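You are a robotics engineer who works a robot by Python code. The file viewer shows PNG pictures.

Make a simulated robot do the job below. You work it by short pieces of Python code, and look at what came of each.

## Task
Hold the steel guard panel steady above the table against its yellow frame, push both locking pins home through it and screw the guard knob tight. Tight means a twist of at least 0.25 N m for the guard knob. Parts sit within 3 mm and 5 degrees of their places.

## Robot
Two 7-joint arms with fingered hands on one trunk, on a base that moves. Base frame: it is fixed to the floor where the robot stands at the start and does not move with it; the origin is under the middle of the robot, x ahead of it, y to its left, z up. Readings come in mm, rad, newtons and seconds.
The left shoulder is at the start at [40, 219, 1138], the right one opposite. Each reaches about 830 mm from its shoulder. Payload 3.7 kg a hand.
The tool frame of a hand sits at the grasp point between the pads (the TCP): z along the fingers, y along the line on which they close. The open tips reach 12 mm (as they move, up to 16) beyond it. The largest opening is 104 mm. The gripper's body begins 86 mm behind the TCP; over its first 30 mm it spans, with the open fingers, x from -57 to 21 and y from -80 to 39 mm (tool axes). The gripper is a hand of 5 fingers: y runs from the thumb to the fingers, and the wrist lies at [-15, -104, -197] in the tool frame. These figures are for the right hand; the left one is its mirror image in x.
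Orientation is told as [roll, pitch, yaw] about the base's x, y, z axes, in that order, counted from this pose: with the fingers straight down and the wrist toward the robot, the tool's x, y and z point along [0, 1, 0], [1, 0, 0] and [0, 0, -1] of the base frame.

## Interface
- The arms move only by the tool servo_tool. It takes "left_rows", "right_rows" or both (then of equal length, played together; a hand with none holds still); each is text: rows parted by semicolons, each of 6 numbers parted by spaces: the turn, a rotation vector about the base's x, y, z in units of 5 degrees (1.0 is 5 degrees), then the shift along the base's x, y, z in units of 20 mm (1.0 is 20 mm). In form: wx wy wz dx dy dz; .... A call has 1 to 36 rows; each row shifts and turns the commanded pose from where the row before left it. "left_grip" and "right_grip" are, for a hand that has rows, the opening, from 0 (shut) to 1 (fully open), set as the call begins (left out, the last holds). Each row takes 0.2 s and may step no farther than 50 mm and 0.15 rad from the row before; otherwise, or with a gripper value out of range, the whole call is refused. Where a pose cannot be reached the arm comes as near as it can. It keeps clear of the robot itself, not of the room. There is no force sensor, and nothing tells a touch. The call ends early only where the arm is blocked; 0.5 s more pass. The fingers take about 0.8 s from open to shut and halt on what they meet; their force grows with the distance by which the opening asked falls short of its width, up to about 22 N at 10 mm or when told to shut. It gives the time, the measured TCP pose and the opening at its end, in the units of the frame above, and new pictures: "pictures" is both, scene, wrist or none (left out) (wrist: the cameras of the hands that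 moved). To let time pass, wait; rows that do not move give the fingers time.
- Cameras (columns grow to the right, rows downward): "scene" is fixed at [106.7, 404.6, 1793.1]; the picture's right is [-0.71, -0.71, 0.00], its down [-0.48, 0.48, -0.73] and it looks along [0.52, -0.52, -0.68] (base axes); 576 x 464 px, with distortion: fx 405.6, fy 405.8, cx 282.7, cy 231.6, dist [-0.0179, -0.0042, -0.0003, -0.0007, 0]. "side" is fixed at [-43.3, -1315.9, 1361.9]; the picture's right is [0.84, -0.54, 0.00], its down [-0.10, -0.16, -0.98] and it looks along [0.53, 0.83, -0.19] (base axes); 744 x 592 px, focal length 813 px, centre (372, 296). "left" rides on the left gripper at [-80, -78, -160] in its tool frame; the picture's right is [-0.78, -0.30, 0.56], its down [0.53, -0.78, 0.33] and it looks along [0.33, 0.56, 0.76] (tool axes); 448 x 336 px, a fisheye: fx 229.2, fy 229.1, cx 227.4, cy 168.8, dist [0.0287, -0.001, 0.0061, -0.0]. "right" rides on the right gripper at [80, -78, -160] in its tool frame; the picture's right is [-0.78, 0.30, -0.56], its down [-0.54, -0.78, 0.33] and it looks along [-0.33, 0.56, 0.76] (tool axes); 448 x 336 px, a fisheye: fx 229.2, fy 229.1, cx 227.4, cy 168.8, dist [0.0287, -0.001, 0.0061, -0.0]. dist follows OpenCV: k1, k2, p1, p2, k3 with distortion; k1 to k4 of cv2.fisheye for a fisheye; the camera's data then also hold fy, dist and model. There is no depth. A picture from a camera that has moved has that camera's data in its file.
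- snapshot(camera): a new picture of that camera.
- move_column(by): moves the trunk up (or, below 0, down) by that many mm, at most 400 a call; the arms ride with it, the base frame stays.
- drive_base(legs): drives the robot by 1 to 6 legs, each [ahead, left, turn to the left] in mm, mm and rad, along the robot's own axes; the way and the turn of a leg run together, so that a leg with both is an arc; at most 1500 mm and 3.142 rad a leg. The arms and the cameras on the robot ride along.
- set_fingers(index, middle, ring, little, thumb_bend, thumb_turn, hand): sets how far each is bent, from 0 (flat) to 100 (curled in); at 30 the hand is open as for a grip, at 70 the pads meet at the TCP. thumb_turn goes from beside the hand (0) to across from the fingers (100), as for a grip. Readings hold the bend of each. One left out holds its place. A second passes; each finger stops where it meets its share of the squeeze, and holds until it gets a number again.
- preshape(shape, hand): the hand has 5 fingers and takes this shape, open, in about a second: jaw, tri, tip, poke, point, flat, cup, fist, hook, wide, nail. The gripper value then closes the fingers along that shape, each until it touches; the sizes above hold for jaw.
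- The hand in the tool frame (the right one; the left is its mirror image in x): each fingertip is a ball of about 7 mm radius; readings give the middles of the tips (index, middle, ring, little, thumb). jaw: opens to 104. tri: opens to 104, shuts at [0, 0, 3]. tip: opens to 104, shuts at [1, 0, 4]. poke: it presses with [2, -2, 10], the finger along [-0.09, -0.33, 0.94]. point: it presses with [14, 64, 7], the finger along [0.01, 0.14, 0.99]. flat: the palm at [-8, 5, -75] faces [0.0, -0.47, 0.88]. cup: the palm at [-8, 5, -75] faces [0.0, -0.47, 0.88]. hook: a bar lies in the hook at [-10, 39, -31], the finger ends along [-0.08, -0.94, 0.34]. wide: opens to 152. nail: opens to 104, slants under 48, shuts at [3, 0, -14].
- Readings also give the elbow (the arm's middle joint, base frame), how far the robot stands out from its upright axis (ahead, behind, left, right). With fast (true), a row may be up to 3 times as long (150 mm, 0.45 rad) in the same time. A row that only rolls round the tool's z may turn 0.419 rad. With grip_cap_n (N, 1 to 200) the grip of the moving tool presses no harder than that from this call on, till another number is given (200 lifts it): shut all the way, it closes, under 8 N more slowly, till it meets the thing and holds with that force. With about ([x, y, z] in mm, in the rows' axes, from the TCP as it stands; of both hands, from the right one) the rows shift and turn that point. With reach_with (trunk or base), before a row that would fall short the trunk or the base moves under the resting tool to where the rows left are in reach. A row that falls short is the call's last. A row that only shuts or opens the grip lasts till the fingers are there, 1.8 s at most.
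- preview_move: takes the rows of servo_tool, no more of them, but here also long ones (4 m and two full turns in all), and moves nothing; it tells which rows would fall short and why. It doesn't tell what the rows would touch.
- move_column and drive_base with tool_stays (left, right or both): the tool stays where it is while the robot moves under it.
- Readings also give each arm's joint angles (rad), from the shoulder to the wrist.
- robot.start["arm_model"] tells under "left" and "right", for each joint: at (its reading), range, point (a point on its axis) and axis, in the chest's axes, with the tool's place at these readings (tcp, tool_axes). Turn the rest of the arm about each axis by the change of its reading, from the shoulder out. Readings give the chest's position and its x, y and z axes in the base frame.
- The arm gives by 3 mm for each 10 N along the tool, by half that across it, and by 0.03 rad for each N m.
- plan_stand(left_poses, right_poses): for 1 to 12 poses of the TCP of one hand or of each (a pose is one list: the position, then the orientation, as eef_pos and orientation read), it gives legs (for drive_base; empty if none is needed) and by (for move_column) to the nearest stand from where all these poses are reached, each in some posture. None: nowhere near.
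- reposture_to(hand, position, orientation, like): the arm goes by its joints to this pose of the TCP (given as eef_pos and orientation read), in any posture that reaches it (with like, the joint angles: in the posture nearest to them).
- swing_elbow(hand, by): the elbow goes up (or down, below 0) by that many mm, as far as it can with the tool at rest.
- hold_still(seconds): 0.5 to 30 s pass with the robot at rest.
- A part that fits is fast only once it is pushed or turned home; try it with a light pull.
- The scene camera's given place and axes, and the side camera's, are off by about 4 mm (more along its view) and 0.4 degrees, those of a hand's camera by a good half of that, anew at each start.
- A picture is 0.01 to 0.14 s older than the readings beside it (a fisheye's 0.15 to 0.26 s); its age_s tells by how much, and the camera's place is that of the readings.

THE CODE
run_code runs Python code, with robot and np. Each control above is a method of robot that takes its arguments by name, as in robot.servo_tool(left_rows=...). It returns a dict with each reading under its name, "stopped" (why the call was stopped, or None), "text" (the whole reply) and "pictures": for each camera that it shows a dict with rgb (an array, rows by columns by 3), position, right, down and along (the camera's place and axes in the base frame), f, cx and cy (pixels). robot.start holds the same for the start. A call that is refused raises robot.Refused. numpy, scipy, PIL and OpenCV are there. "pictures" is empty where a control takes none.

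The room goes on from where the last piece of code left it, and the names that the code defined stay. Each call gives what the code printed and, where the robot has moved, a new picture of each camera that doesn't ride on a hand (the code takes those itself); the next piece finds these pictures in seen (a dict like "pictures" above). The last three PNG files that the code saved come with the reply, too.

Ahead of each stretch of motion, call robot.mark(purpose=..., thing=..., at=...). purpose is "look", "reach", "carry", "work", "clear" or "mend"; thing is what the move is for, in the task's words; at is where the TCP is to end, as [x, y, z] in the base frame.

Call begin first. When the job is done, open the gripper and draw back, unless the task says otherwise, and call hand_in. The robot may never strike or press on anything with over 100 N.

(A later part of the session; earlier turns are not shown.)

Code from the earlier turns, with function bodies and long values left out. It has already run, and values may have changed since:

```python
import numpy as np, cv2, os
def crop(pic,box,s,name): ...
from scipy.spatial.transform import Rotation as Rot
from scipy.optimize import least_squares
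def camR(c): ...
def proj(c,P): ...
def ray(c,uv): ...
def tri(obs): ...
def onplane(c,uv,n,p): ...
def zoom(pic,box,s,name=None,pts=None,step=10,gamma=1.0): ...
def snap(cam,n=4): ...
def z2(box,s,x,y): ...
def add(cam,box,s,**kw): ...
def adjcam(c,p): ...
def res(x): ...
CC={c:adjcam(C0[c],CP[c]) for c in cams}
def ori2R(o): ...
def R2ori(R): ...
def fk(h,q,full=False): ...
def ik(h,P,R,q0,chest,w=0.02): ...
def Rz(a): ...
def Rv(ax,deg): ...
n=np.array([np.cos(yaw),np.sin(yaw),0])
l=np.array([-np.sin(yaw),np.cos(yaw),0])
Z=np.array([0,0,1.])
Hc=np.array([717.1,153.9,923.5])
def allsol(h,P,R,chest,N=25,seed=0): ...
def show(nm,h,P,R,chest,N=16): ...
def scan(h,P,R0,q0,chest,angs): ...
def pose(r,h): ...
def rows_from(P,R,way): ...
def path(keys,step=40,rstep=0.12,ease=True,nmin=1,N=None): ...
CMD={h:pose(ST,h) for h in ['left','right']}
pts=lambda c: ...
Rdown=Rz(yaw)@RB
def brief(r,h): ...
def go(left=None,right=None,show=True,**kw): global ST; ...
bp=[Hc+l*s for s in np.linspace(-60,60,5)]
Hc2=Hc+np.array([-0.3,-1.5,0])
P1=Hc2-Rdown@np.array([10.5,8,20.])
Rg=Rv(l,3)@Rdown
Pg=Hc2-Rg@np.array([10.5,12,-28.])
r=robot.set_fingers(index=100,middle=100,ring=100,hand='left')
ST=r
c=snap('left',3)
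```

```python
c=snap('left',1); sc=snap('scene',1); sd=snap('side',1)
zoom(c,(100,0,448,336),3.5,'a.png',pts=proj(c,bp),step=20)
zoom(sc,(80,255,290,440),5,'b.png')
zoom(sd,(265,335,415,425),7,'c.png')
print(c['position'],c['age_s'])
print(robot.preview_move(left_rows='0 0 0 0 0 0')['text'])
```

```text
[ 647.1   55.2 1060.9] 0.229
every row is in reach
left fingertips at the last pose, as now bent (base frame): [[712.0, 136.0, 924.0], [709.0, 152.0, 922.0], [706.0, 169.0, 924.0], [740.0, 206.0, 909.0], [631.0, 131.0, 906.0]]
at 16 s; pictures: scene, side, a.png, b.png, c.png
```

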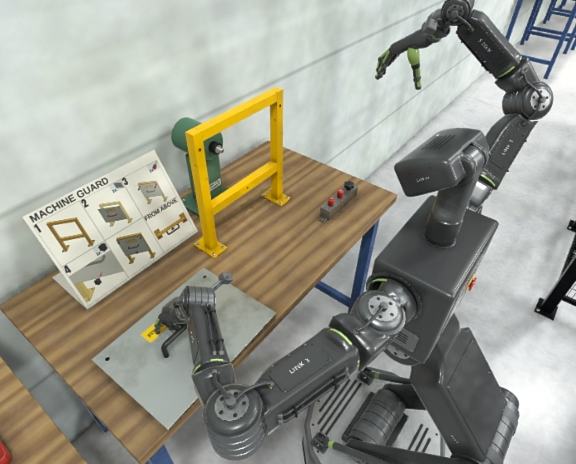

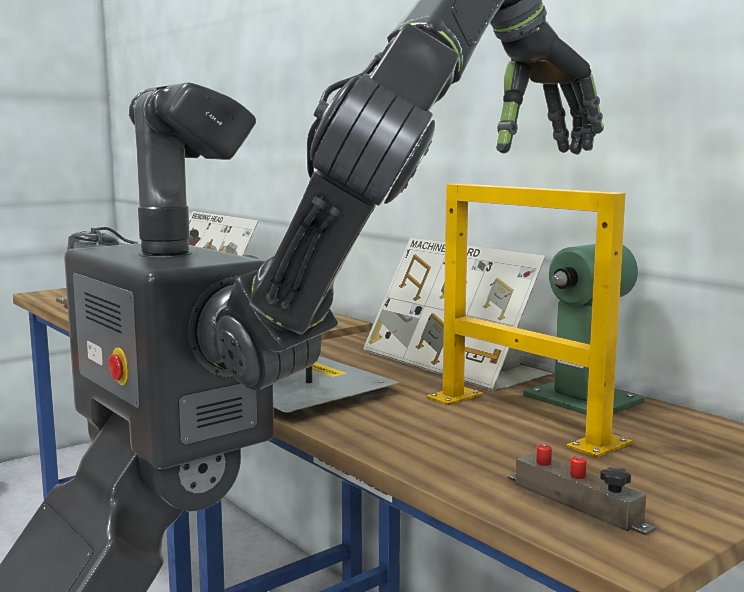

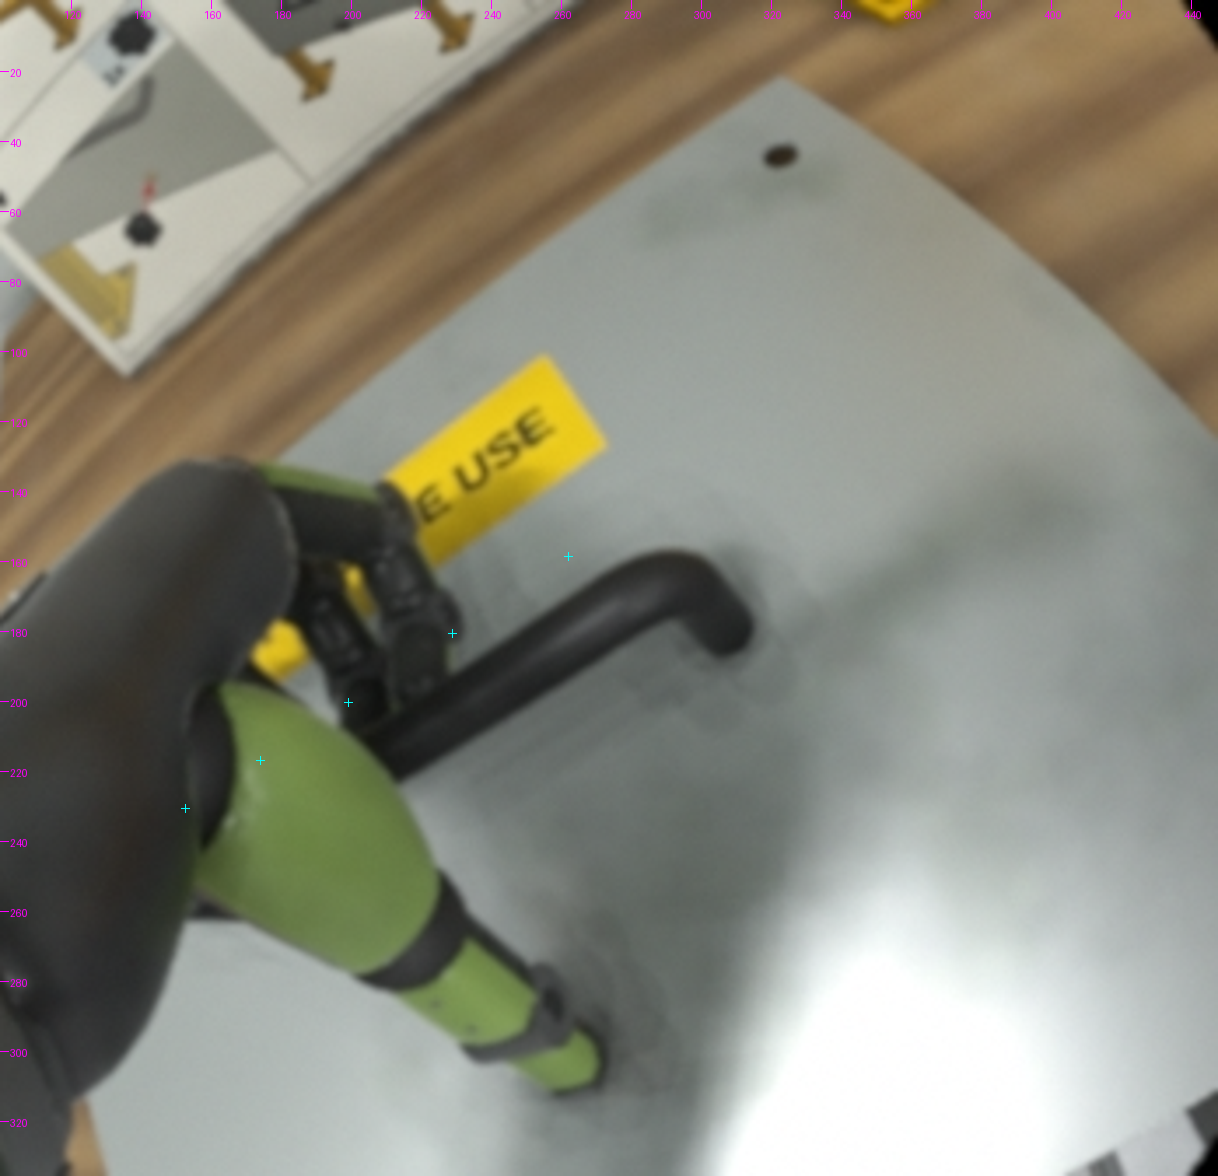

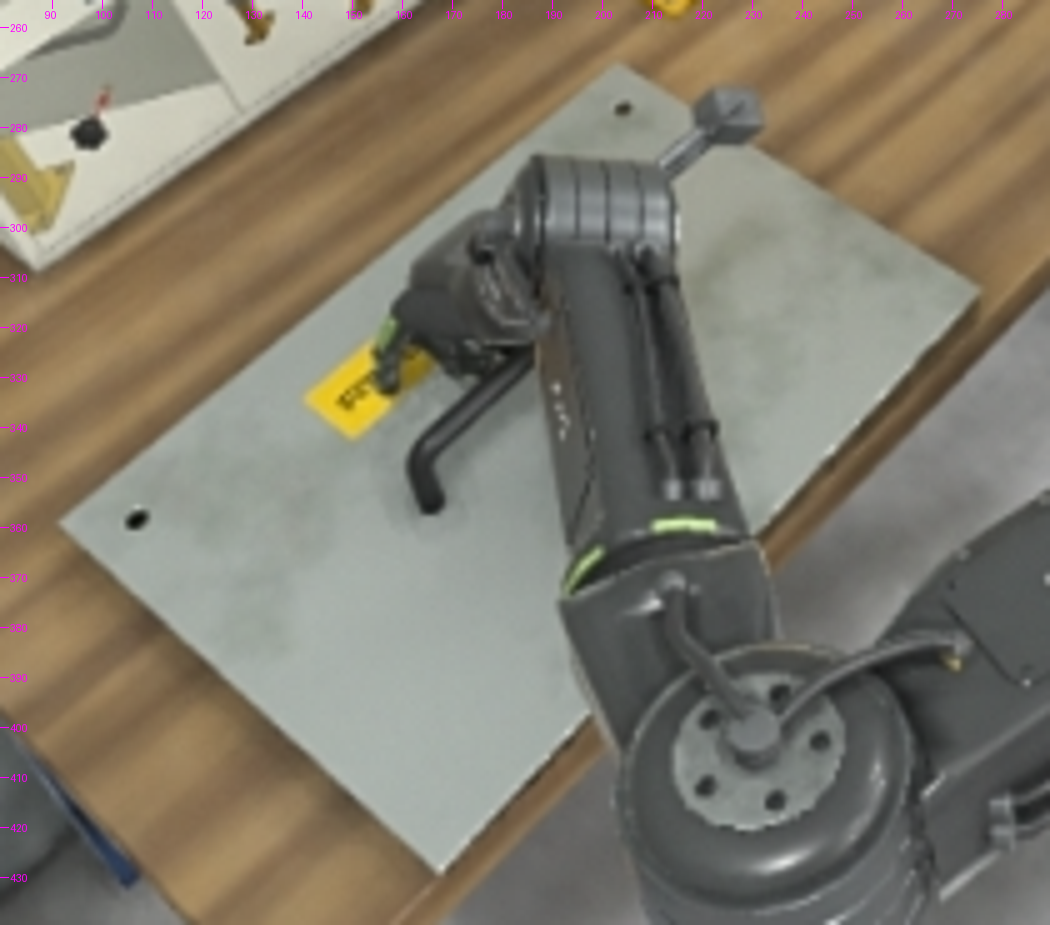

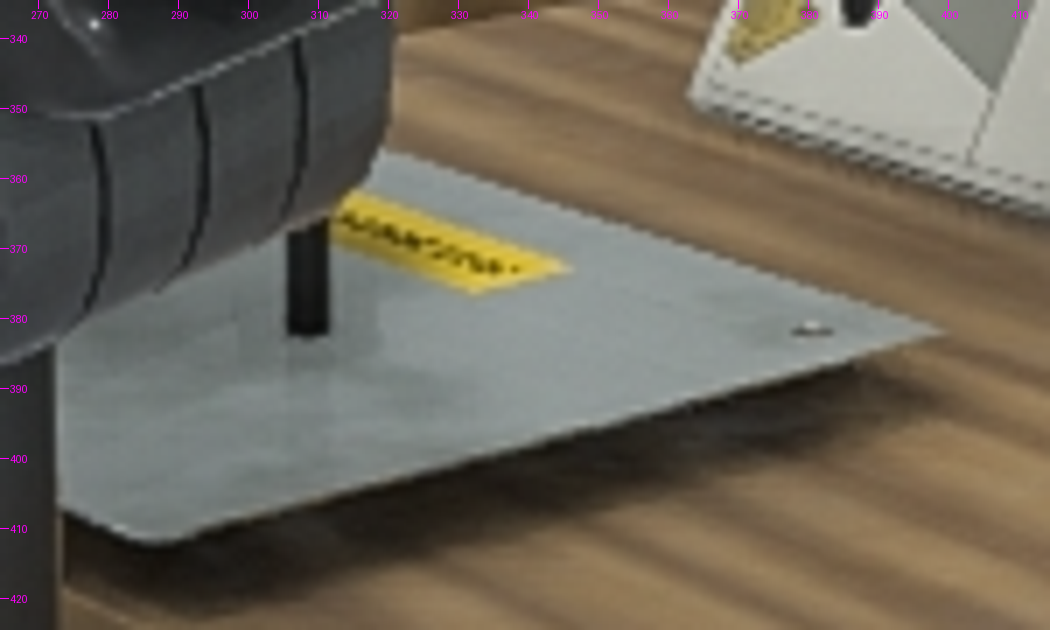

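```python
# panel frame: origin centre of the front face, a = left, b = up (toward pin holes), c = into the plate
Pc0=np.array([717.0,153.7,880.5]); Rp0=np.array([l,n,-Z]).T
PM={'PL':(170,110,0),'PR':(-170,110,0),'PK':(0,-110,0),'cTL':(195,140,0),'cTR':(-195,140,0),'cBL':(195,-140,0),'cBR':(-195,-140,0),'hL':(75,0,0),'hR':(-75,0,0)}
for k,xy in dict(lTL=(335,446),lTR=(598,236),lBR=(654,279),lBL=(393,495)).items():
    p=onplane(CC['scene'],z2((80,255),6,*xy),Z,Pc0); PM[k]=tuple((Rp0.T@(p-Pc0)).round(1)); print(k,PM[k])
PM={k:np.array(v,float) for k,v in PM.items()}
def fitpanel(obs,P,R,verbose=True):
    def f(x):
        Rr=Rot.from_rotvec(x[3:]).as_matrix()@R
        return np.concatenate([(proj(c,P+x[:3]+Rr@PM[k])[0]-uv)*w for c,k,uv,w in obs]+[x[:3]/200,x[3:]/2])
    s=least_squares(f,np.zeros(6),x_scale=[1,1,1,.01,.01,.01]); 
    if verbose: print('res',[(o[1],np.round(e/o[3],1).tolist()) for o,e in zip(obs,s.fun[:-6].reshape(-1,2))])
    return P+s.x[:3],Rot.from_rotvec(s.x[3:]).as_matrix()@R
def ob(cam,box,s,w=1,**kw): return [(cam,k,z2(box,s,*v),w) for k,v in kw.items()]
o=ob(CC['scene'],(80,255),5,PL=(137,519),PR=(624,108),cTL=(58,522),cTR=(618,61),cBR=(981,291),cBL=(441,875),lTL=(303,398),lBL=(353,439))+ob(CC['side'],(265,335),7,PR=(811,329),cTR=(945,331),lTR=(573,268),lBR=(478,294))
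Pp,Rp=fitpanel(o,Pc0,Rp0); print(Pp,np.degrees(Rot.from_matrix(Rp@Rp0.T).as_rotvec()))
o2=ob(c,(100,0),3.5,PR=(781,156),cTR=(782,74),lTR=(545,353),lBR=(608,445),hR=(728,632))
Pq,Rq=fitpanel(o+o2,Pc0,Rp0); print(Pq,np.degrees(Rot.from_matrix(Rq@Rp0.T).as_rotvec()))
Ph,Rh=pose(ST,'left'); print('bar in tool',Rh.T@(Pq+Rq@np.array([0,0,-43])-Ph))
```

```text
lTL (np.float64(75.1), np.float64(101.0), np.float64(0.0))
lTR (np.float64(-75.7), np.float64(101.1), np.float64(0.0))
lBR (np.float64(-75.1), np.float64(61.1), np.float64(0.0))
lBL (np.float64(74.7), np.float64(60.9), np.float64(0.0))
res [('PL', [-0.0, 0.2]), ('PR', [0.1, 0.3]), ('cTL', [-0.2, 0.1]), ('cTR', [0.0, 0.2]), ('cBR', [0.7, 0.1]), ('cBL', [-0.1, 0.1]), ('lTL', [-0.2, 0.2]), ('lBL', [0.1, 0.1]), ('PR', [0.2, 0.3]), ('cTR', [0.4, -0.1]), ('lTR', [1.0, -0.3]), ('lBR', [-0.6, -0.4])]
[695.28312049 151.33606257 881.0355959 ] [ 0.31067255 -0.19485511  1.75305103]
res [('PL', [0.1, -0.6]), ('PR', [-0.1, -1.2]), ('cTL', [0.1, -0.6]), ('cTR', [-0.0, -1.4]), ('cBR', [0.3, -1.0]), ('cBL', [-0.6, -0.4]), ('lTL', [-0.2, -0.7]), ('lBL', [-0.1, -0.7]), ('PR', [1.6, -1.3]), ('cTR', [1.8, -2.0]), ('lTR', [2.5, -1.0]), ('lBR', [0.9, -1.1]), ('PR', [-0.5, 1.1]), ('cTR', [-0.6, 1.1]), ('lTR', [1.2, 1.8]), ('lBR', [0.8, 1.9]), ('hR', [0.0, 0.9])]
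[698.35591962 150.32790407 880.6160799 ] [-0.77835307 -0.60835013  1.44824186]
bar in tool [  7.66831469  -7.70077886 -31.61275894]
at 16 s; pictures: none, as the robot has not moved
```

```python
robot.mark(purpose='mend',thing='steel guard panel handle',at=[680,139,890])
r=robot.set_fingers(index=55,middle=55,ring=55,hand='left'); ST=r; brief(r,'left')
c=snap('left',1)
zoom(c,(100,0,448,336),3.5,'a.png',step=20)
```

```text
left t 17.5 stop None pos [704.7, 141.6, 897.9] ori [-0.001, 0.048, 0.117] open 66.9 fingers
   bend [76.0, 71.0, 71.0, 38.0, 10.0, 95.0] tips [[-6.3, 5.7, -15.8], [10.4, 16.7, -7.7], [27.4, 14.8, -11.3], [56.8, 46.5, -15.3], [-2.5, -75.3, -5.6]]
   q [1.744, 1.384, -1.887, 1.983, 1.145, -0.949, 0.75] elbow [341.8, 263.3, 1142.6] chest [285.0, -273.8, 1136.3]
   err [0.1 1.2 1.7] [-0.03 -0.25  0.15]
at 17 s; pictures: scene, side, a.png
```

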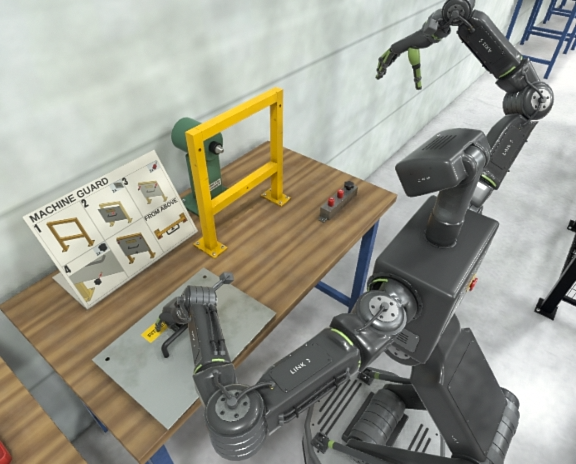

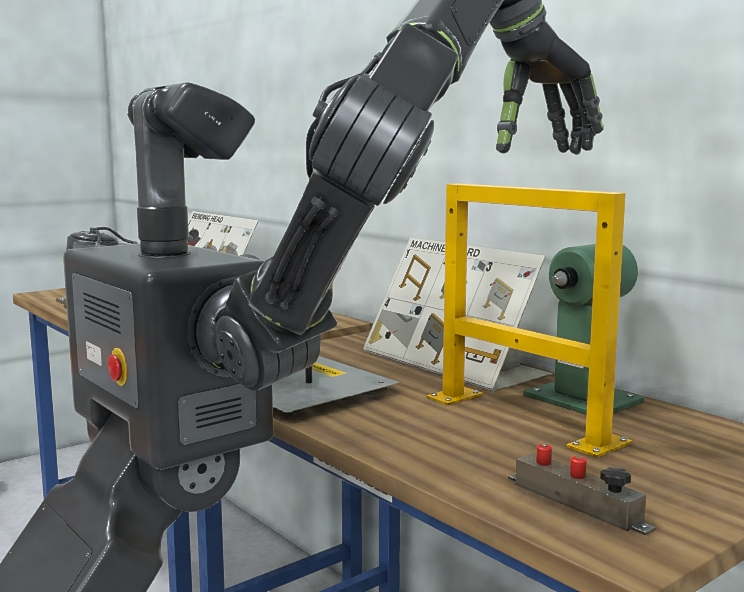

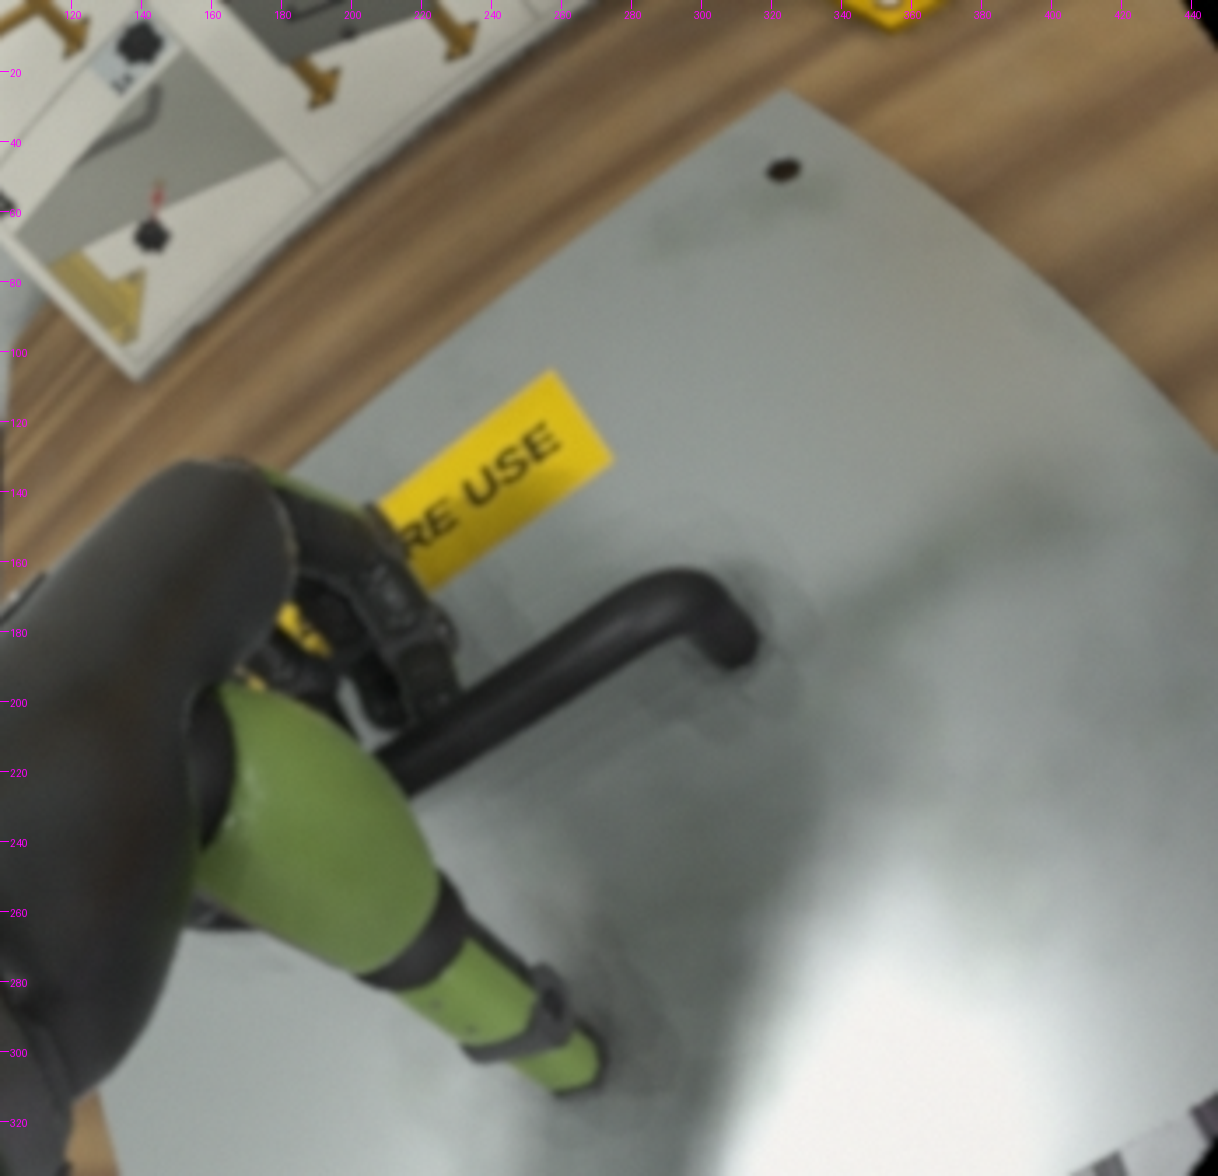

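```python
Hb=np.array([695.3,150.3,924.0]); Rg=Rz(np.radians(1.7))@Rv(l,3)@Rdown
Pg=Hb-Rg@np.array([10.5,16,-31.])+np.array([0,-1,-1])
print(CMD['left'][0],Pg)
mid=CMD['left'][0]+np.array([-3,0,-3.])
robot.mark(purpose='mend',thing='steel guard panel handle',at=list(Pg.round(0)))
r=go(left=path([CMD['left'],(mid,Rg),(Pg,Rg)],N=7))
c=snap('left',1)
zoom(c,(100,0,448,336),3.5,'a.png',step=20)
```

```text
[704.63853897 140.43240112 896.1664045 ] [679.39046044 136.38049147 892.87985972]
left t 20.1 stop None pos [680.4, 137.0, 895.3] ori [-0.001, 0.047, 0.14] open 86.6 fingers
   bend [56.0, 55.0, 55.0, 39.0, 9.0, 95.0] tips [[-5.9, 26.1, 4.2], [10.8, 26.4, 3.2], [26.9, 26.5, 0.1], [47.1, 47.7, -14.1], [-2.5, -75.3, -5.6]]
   q [1.73, 1.454, -1.881, 2.079, 1.087, -0.976, 0.813] elbow [318.7, 267.3, 1140.8] chest [284.5, -274.0, 1136.3]
   err [1.  0.6 2.4] [-0.01 -0.31 -0.24]
at 20 s; pictures: scene, side, a.png
```

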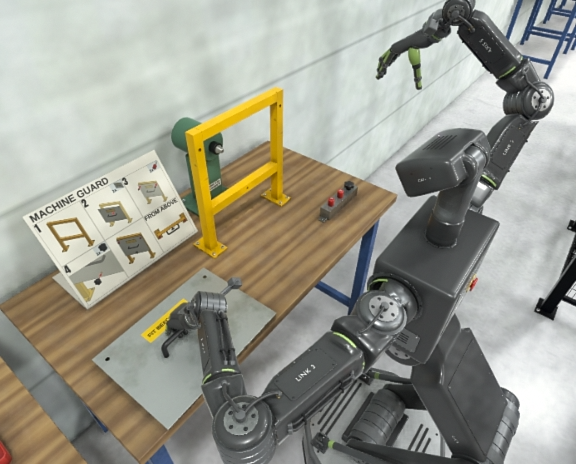

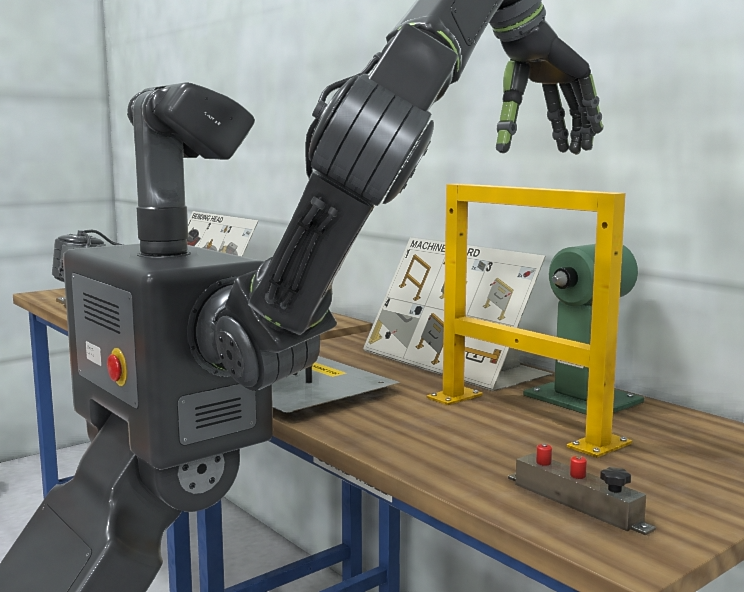

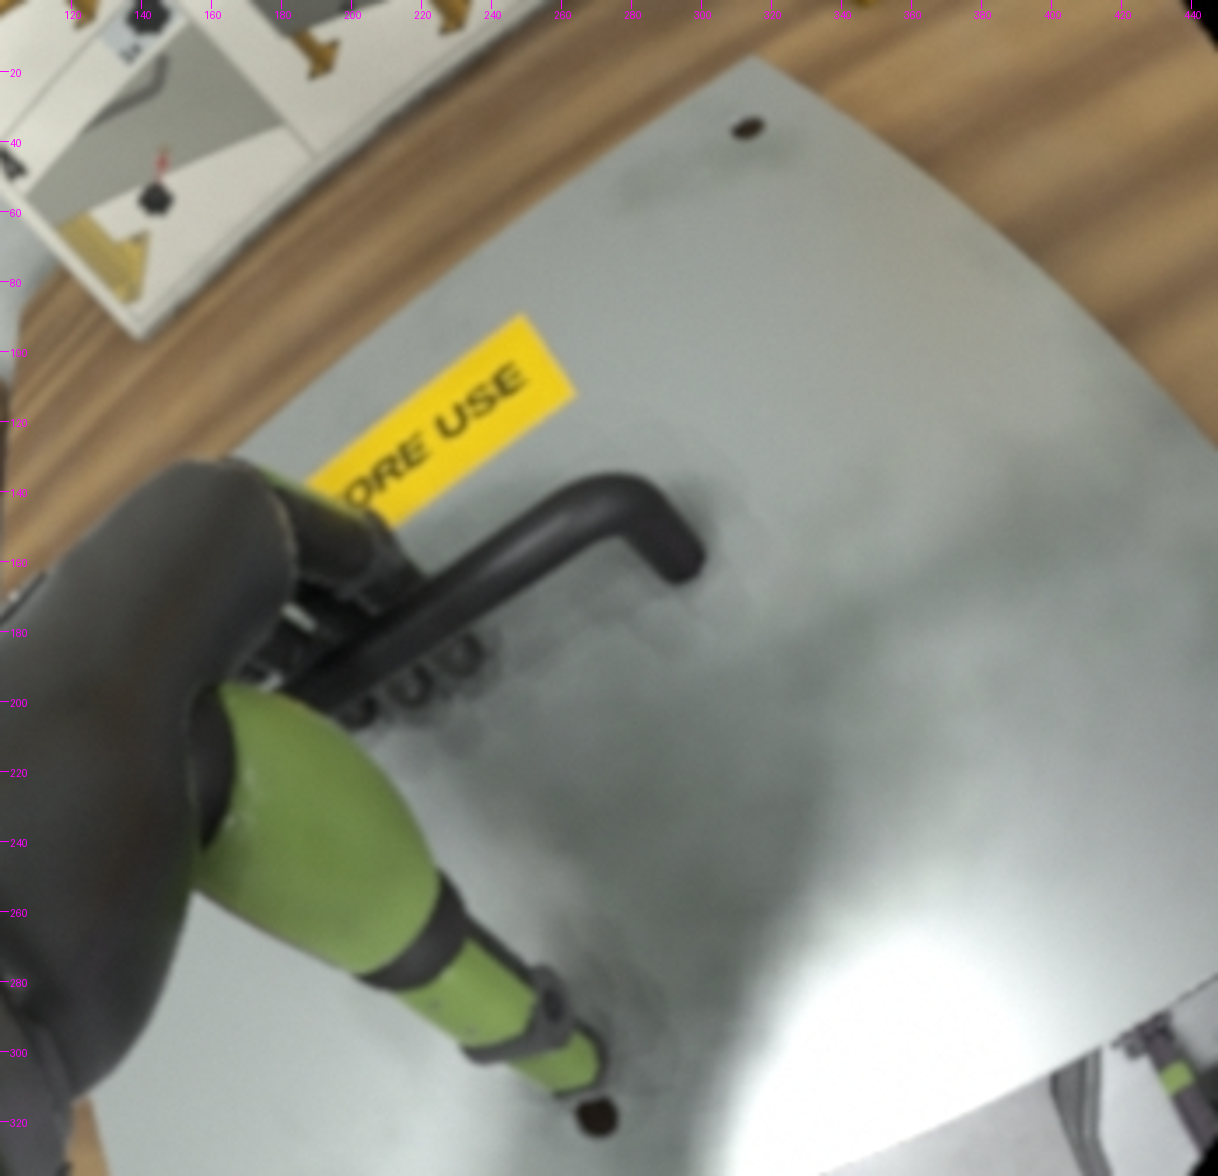

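```python
o2=ob(c,(100,0),3.5,PR=(748,128),cTR=(753,53),lTR=(523,312),lBR=(578,394),hR=(681,560),PK=(597,1116))
Pq,Rq=fitpanel(o2,Pp,Rp); Ph,Rh=pose(ST,'left'); print(Pq,'bar in tool',Rh.T@(Pq+Rq@np.array([0,0,-43])-Ph),np.degrees(Rot.from_matrix(Rh.T@Rq).as_rotvec()))
r=robot.set_fingers(index=100,middle=100,ring=100,hand='left'); ST=r; brief(r,'left')
c=snap('left',1)
zoom(c,(100,0,448,336),3.5,'a.png',step=20)
```

```text
res [('PR', [-0.1, -0.1]), ('cTR', [0.0, 0.1]), ('lTR', [0.3, -0.1]), ('lBR', [-0.3, -0.0]), ('hR', [-0.1, 0.1]), ('PK', [0.1, 0.0])]
[694.31557433 150.52184638 881.03602816] bar in tool [ 11.59349276  14.20686434 -29.44716304] [-2.81519663 -0.18411562 -0.31791606]
left t 21.4 stop None pos [683.3, 137.5, 895.2] ori [-0.011, 0.048, 0.139] open 78.3 fingers
   bend [62.0, 79.0, 76.0, 38.0, 9.0, 95.0] tips [[-6.7, 16.9, 4.0], [9.8, -7.4, -13.9], [24.9, -3.5, -12.0], [47.1, 47.7, -14.1], [-2.5, -75.3, -5.6]]
   q [1.73, 1.452, -1.88, 2.07, 1.1, -0.967, 0.803] elbow [321.4, 264.8, 1139.7] chest [288.2, -274.0, 1136.7]
   err [3.9 1.1 2.3] [-0.59 -0.34 -0.26]
at 22 s; pictures: scene, side, a.png
```

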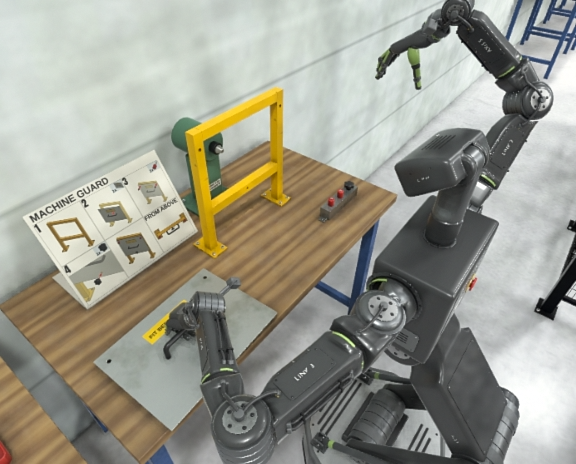

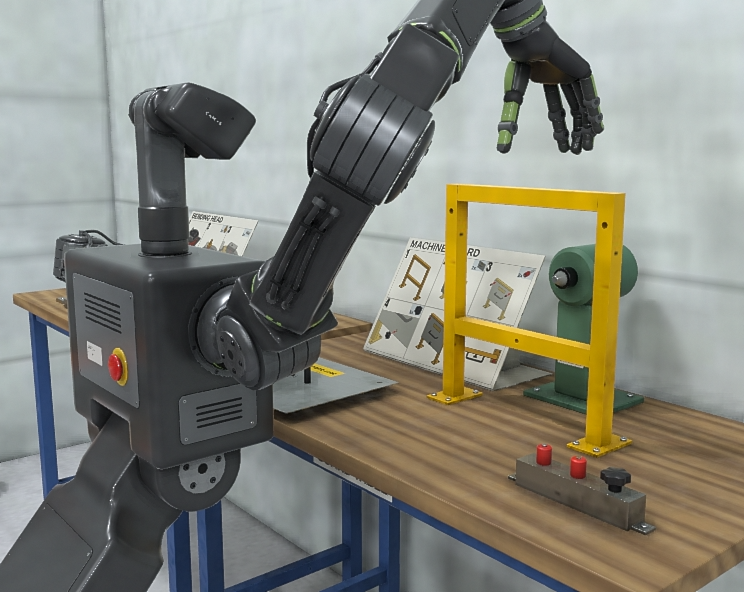

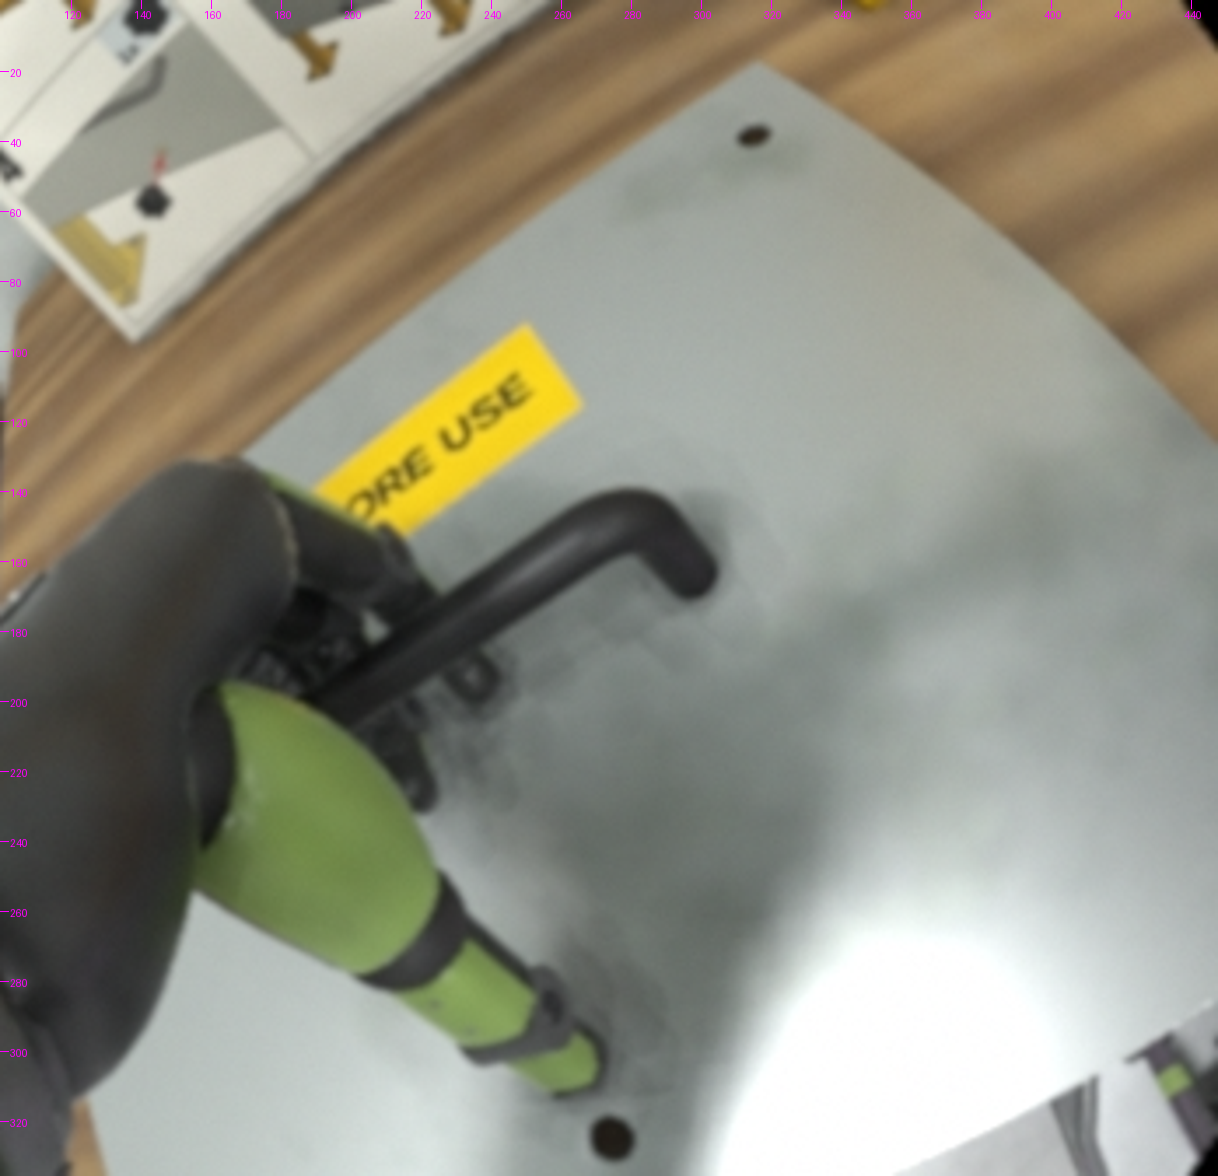

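```python
P_,R_=CMD['left']
r=go(left=path([CMD['left'],(P_+n*9,R_),(P_+n*12-Z*2,R_)],N=6))
c=snap('left',1)
zoom(c,(100,0,448,336),3.5,'a.png',step=20)
```

```text
left t 23.4 stop None pos [690.9, 137.7, 893.6] ori [-0.01, 0.044, 0.139] open 76.0 fingers
   bend [65.0, 82.0, 79.0, 38.0, 8.0, 95.0] tips [[-6.4, 14.9, 3.5], [11.2, -11.8, -19.5], [24.6, -10.6, -17.6], [47.3, 48.7, -15.4], [-2.5, -75.3, -5.6]]
   q [1.719, 1.422, -1.876, 2.037, 1.1, -0.953, 0.806] elbow [331.3, 263.8, 1140.1] chest [285.2, -275.4, 1137.5]
   err [-0.4 -0.1  2.7] [-0.5  -0.55 -0.27]
at 23 s; pictures: scene, side, a.png
```

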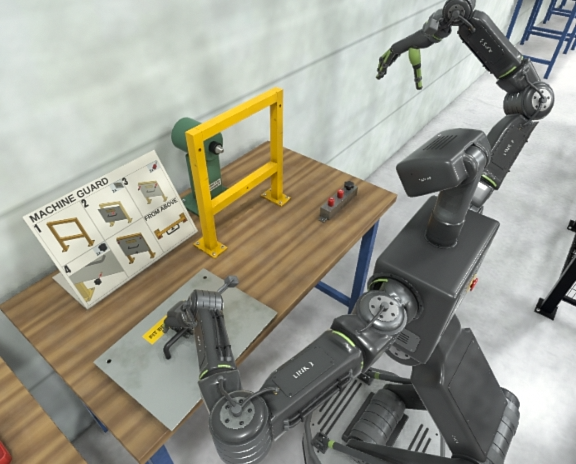

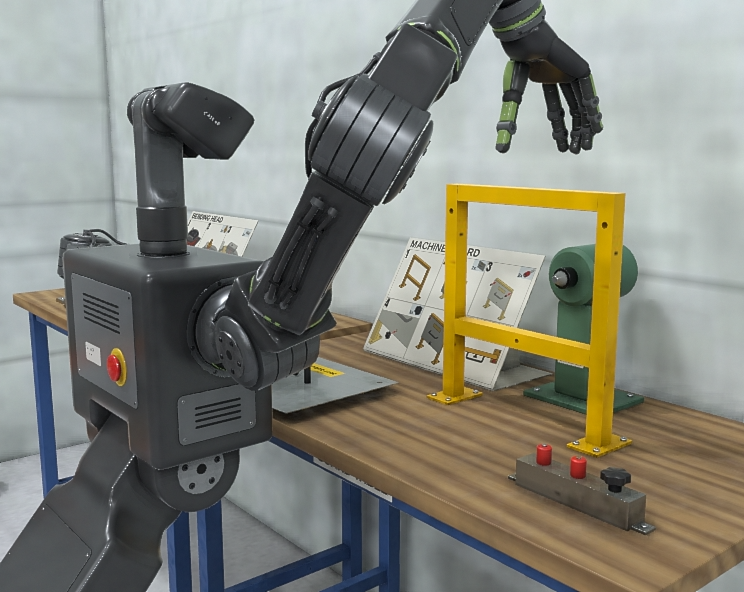

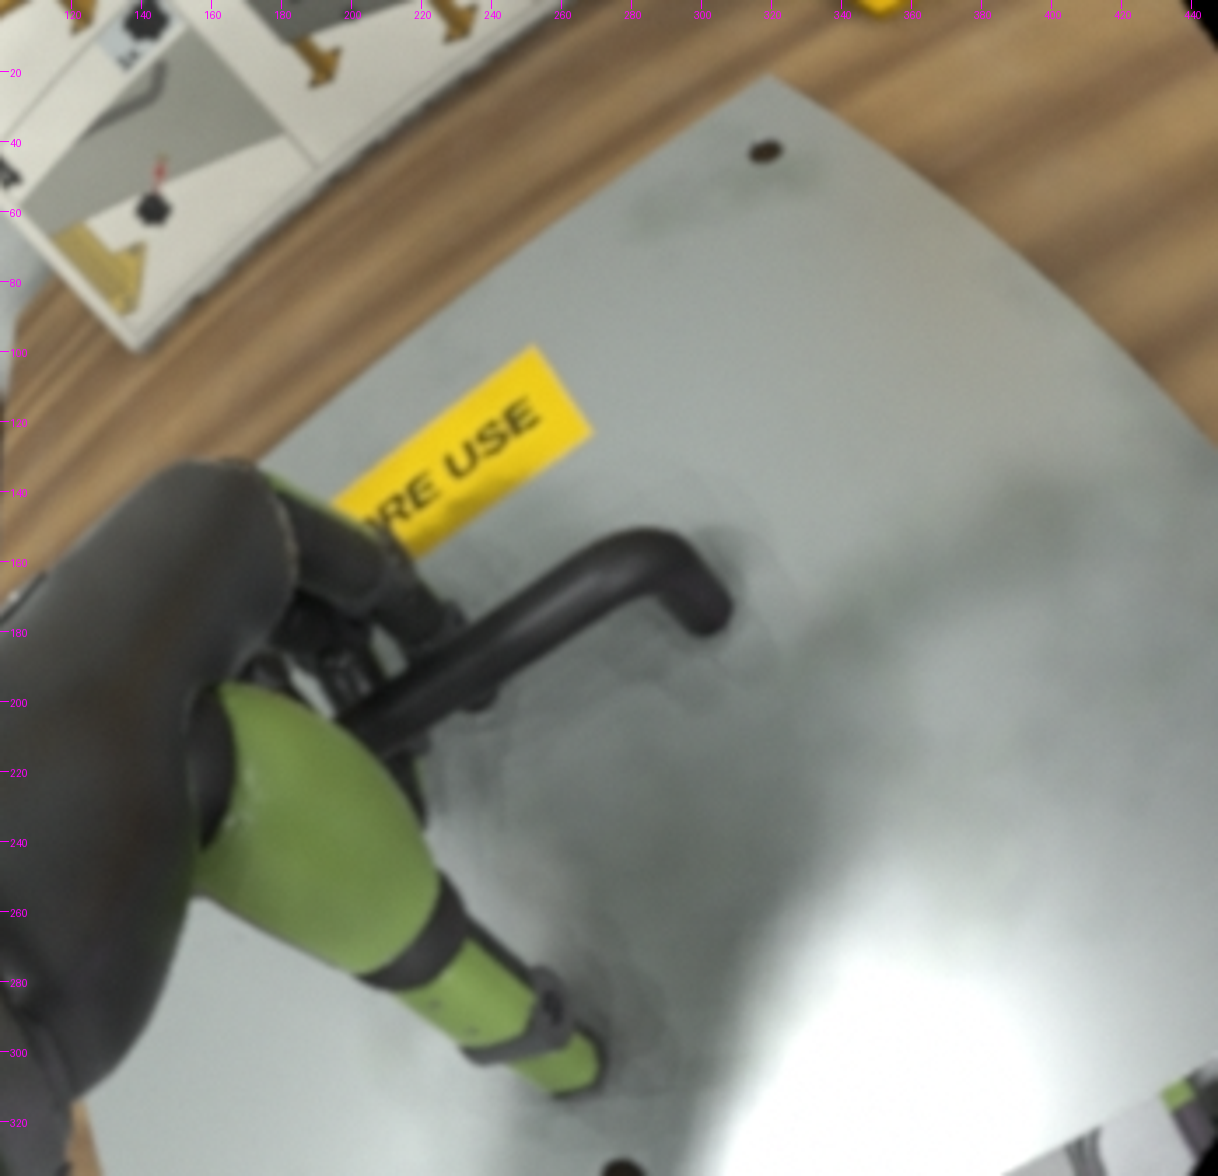

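```python
c=snap('left',2)
def inhand(c,o,show=True):
    global Pq,Rq
    Pq,Rq=fitpanel(o,Pq,Rq,show); Ph,Rh=pose(ST,'left'); b=Rh.T@(Pq+Rq@np.array([0,0,-43])-Ph)
    print('panel',Pq.round(1),'bar in tool',b.round(1),'rot in tool',np.degrees(Rot.from_matrix(Rh.T@Rq).as_rotvec()).round(1))
    print('tips over plate',[round(float(-(Rq.T@(Ph+Rh@np.array(t)-Pq))[2]-7),1) for t in ST['left_fingertips']])
inhand(c,ob(c,(100,0),3.5,PR=(765,151),cTR=(769,72),lTR=(534,343),lBR=(596,433),hR=(708,611),PK=(622,1180)))
```

```text
res [('PR', [0.4, -0.1]), ('cTR', [0.0, 0.1]), ('lTR', [0.5, 0.1]), ('lBR', [-0.7, -0.2]), ('hR', [-0.5, 0.1]), ('PK', [0.4, 0.0])]
panel [689.2 149.1 880.7] bar in tool [ 11.4  -1.5 -30.2] rot in tool [-2.6  0.3 -1.1]
tips over plate [1.6, 25.8, 23.7, 18.7, 14.9]
at 23 s; pictures: none, as the robot has not moved
```

```python
r=robot.set_fingers(index=100,hand='left'); ST=r; brief(r,'left')
c=snap('left',1)
zoom(c,(100,0,448,336),3.5,'a.png',step=20)
```

```text
left t 24.7 stop None pos [692.7, 140.8, 888.2] ori [-0.003, 0.053, 0.141] open 62.6 fingers
   bend [73.0, 84.0, 82.0, 37.0, 8.0, 95.0] tips [[-6.3, 2.4, -2.3], [11.5, -14.1, -23.3], [21.9, -14.7, -24.8], [46.3, 49.5, -15.2], [-1.6, -74.3, -4.7]]
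   q [1.714, 1.415, -1.881, 2.028, 1.1, -0.955, 0.805] elbow [334.0, 264.6, 1140.1] chest [287.5, -273.9, 1136.8]
   err [ 1.4  3.  -2.7] [-0.18  0.01 -0.17]
at 25 s; pictures: scene, side, a.png
```

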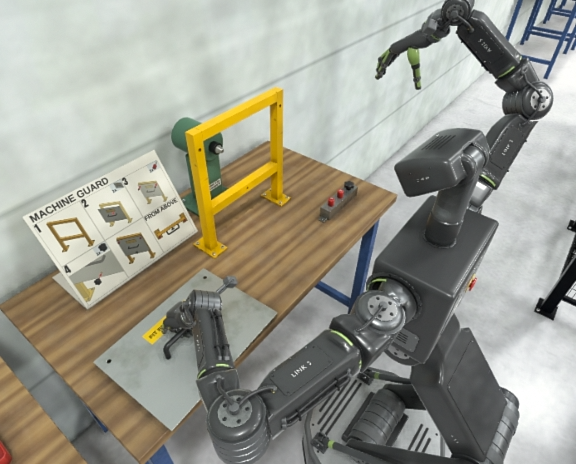

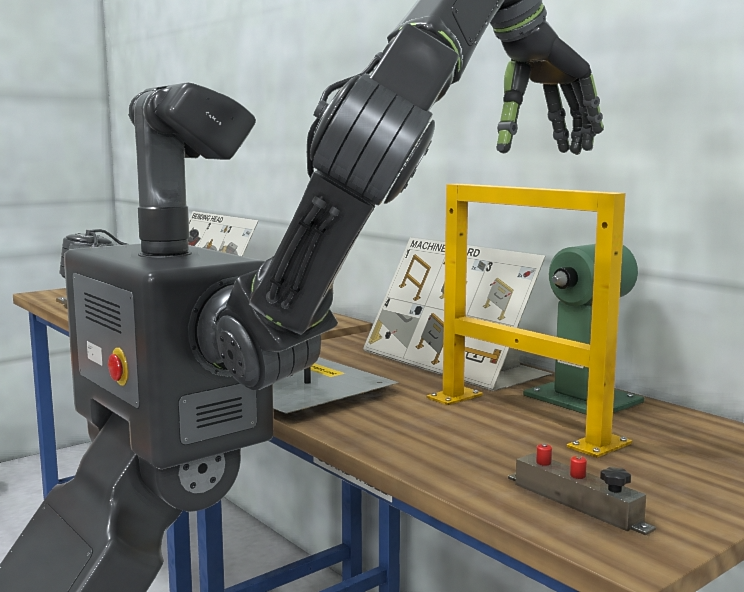

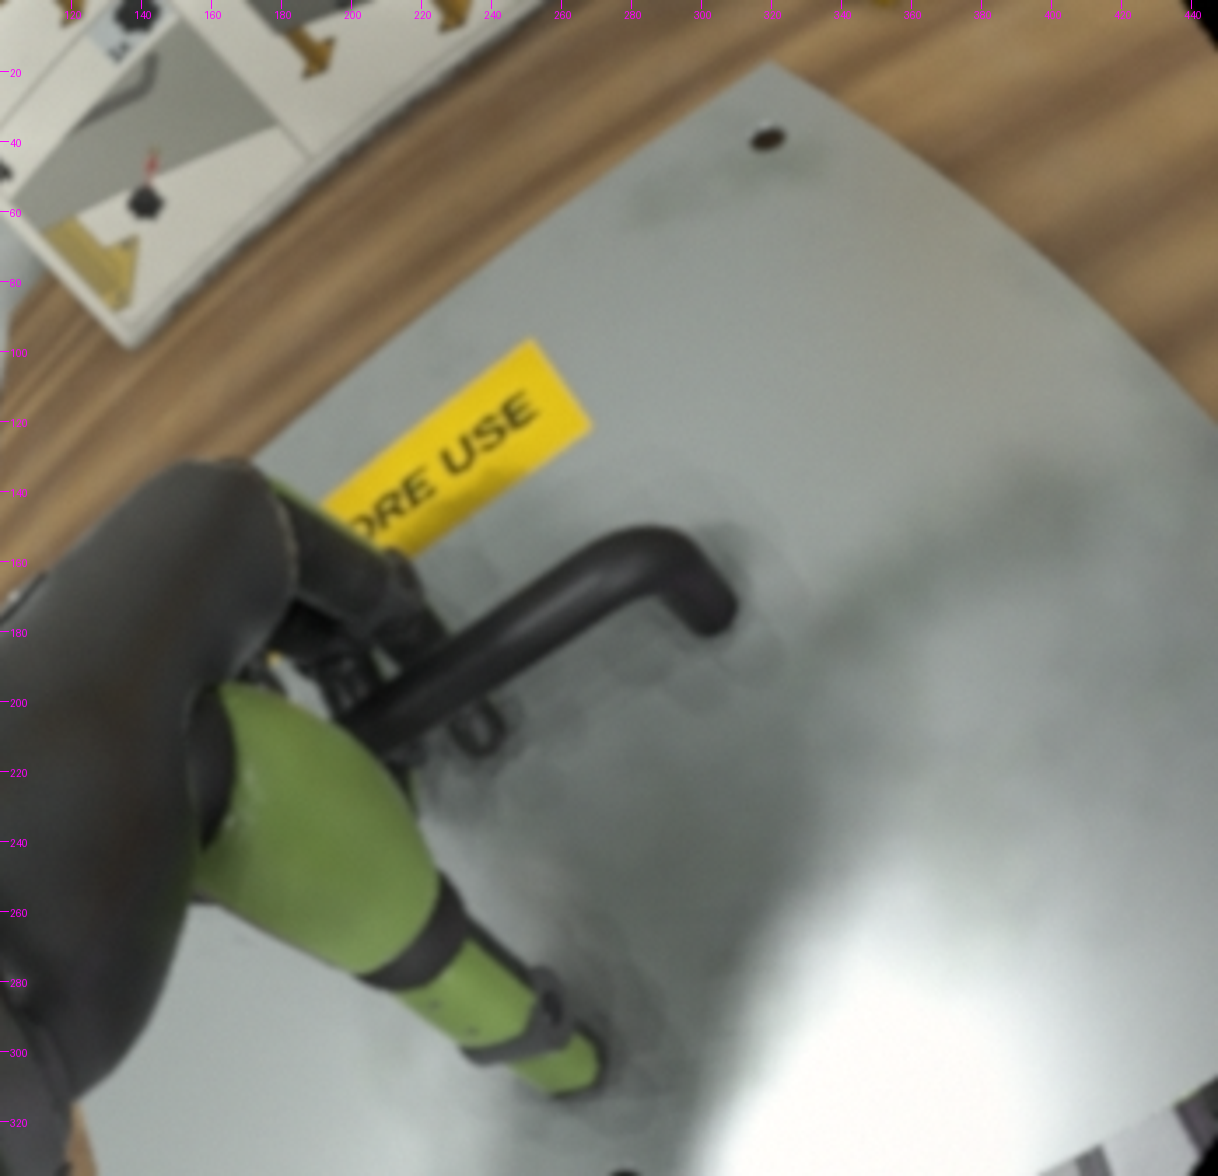

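```python
r=robot.hold_still(seconds=1.5); ST=r; brief(r,'left')
c=snap('left',1)
zoom(c,(100,0,448,336),3.5,'a.png',step=20)
```

```text
left t 26.2 stop None pos [692.8, 140.9, 887.7] ori [-0.007, 0.056, 0.139] open 62.5 fingers
   bend [73.0, 84.0, 83.0, 37.0, 8.0, 95.0] tips [[-6.3, 2.4, -2.3], [10.7, -14.7, -23.8], [21.4, -14.9, -25.9], [46.3, 49.5, -15.2], [-1.6, -74.3, -4.7]]
   q [1.714, 1.415, -1.881, 2.028, 1.101, -0.953, 0.805] elbow [334.0, 264.6, 1140.1] chest [287.7, -273.6, 1136.9]
   err [ 1.5  3.1 -3.2] [-0.43  0.15 -0.27]
at 26 s; pictures: scene, side, a.png
```

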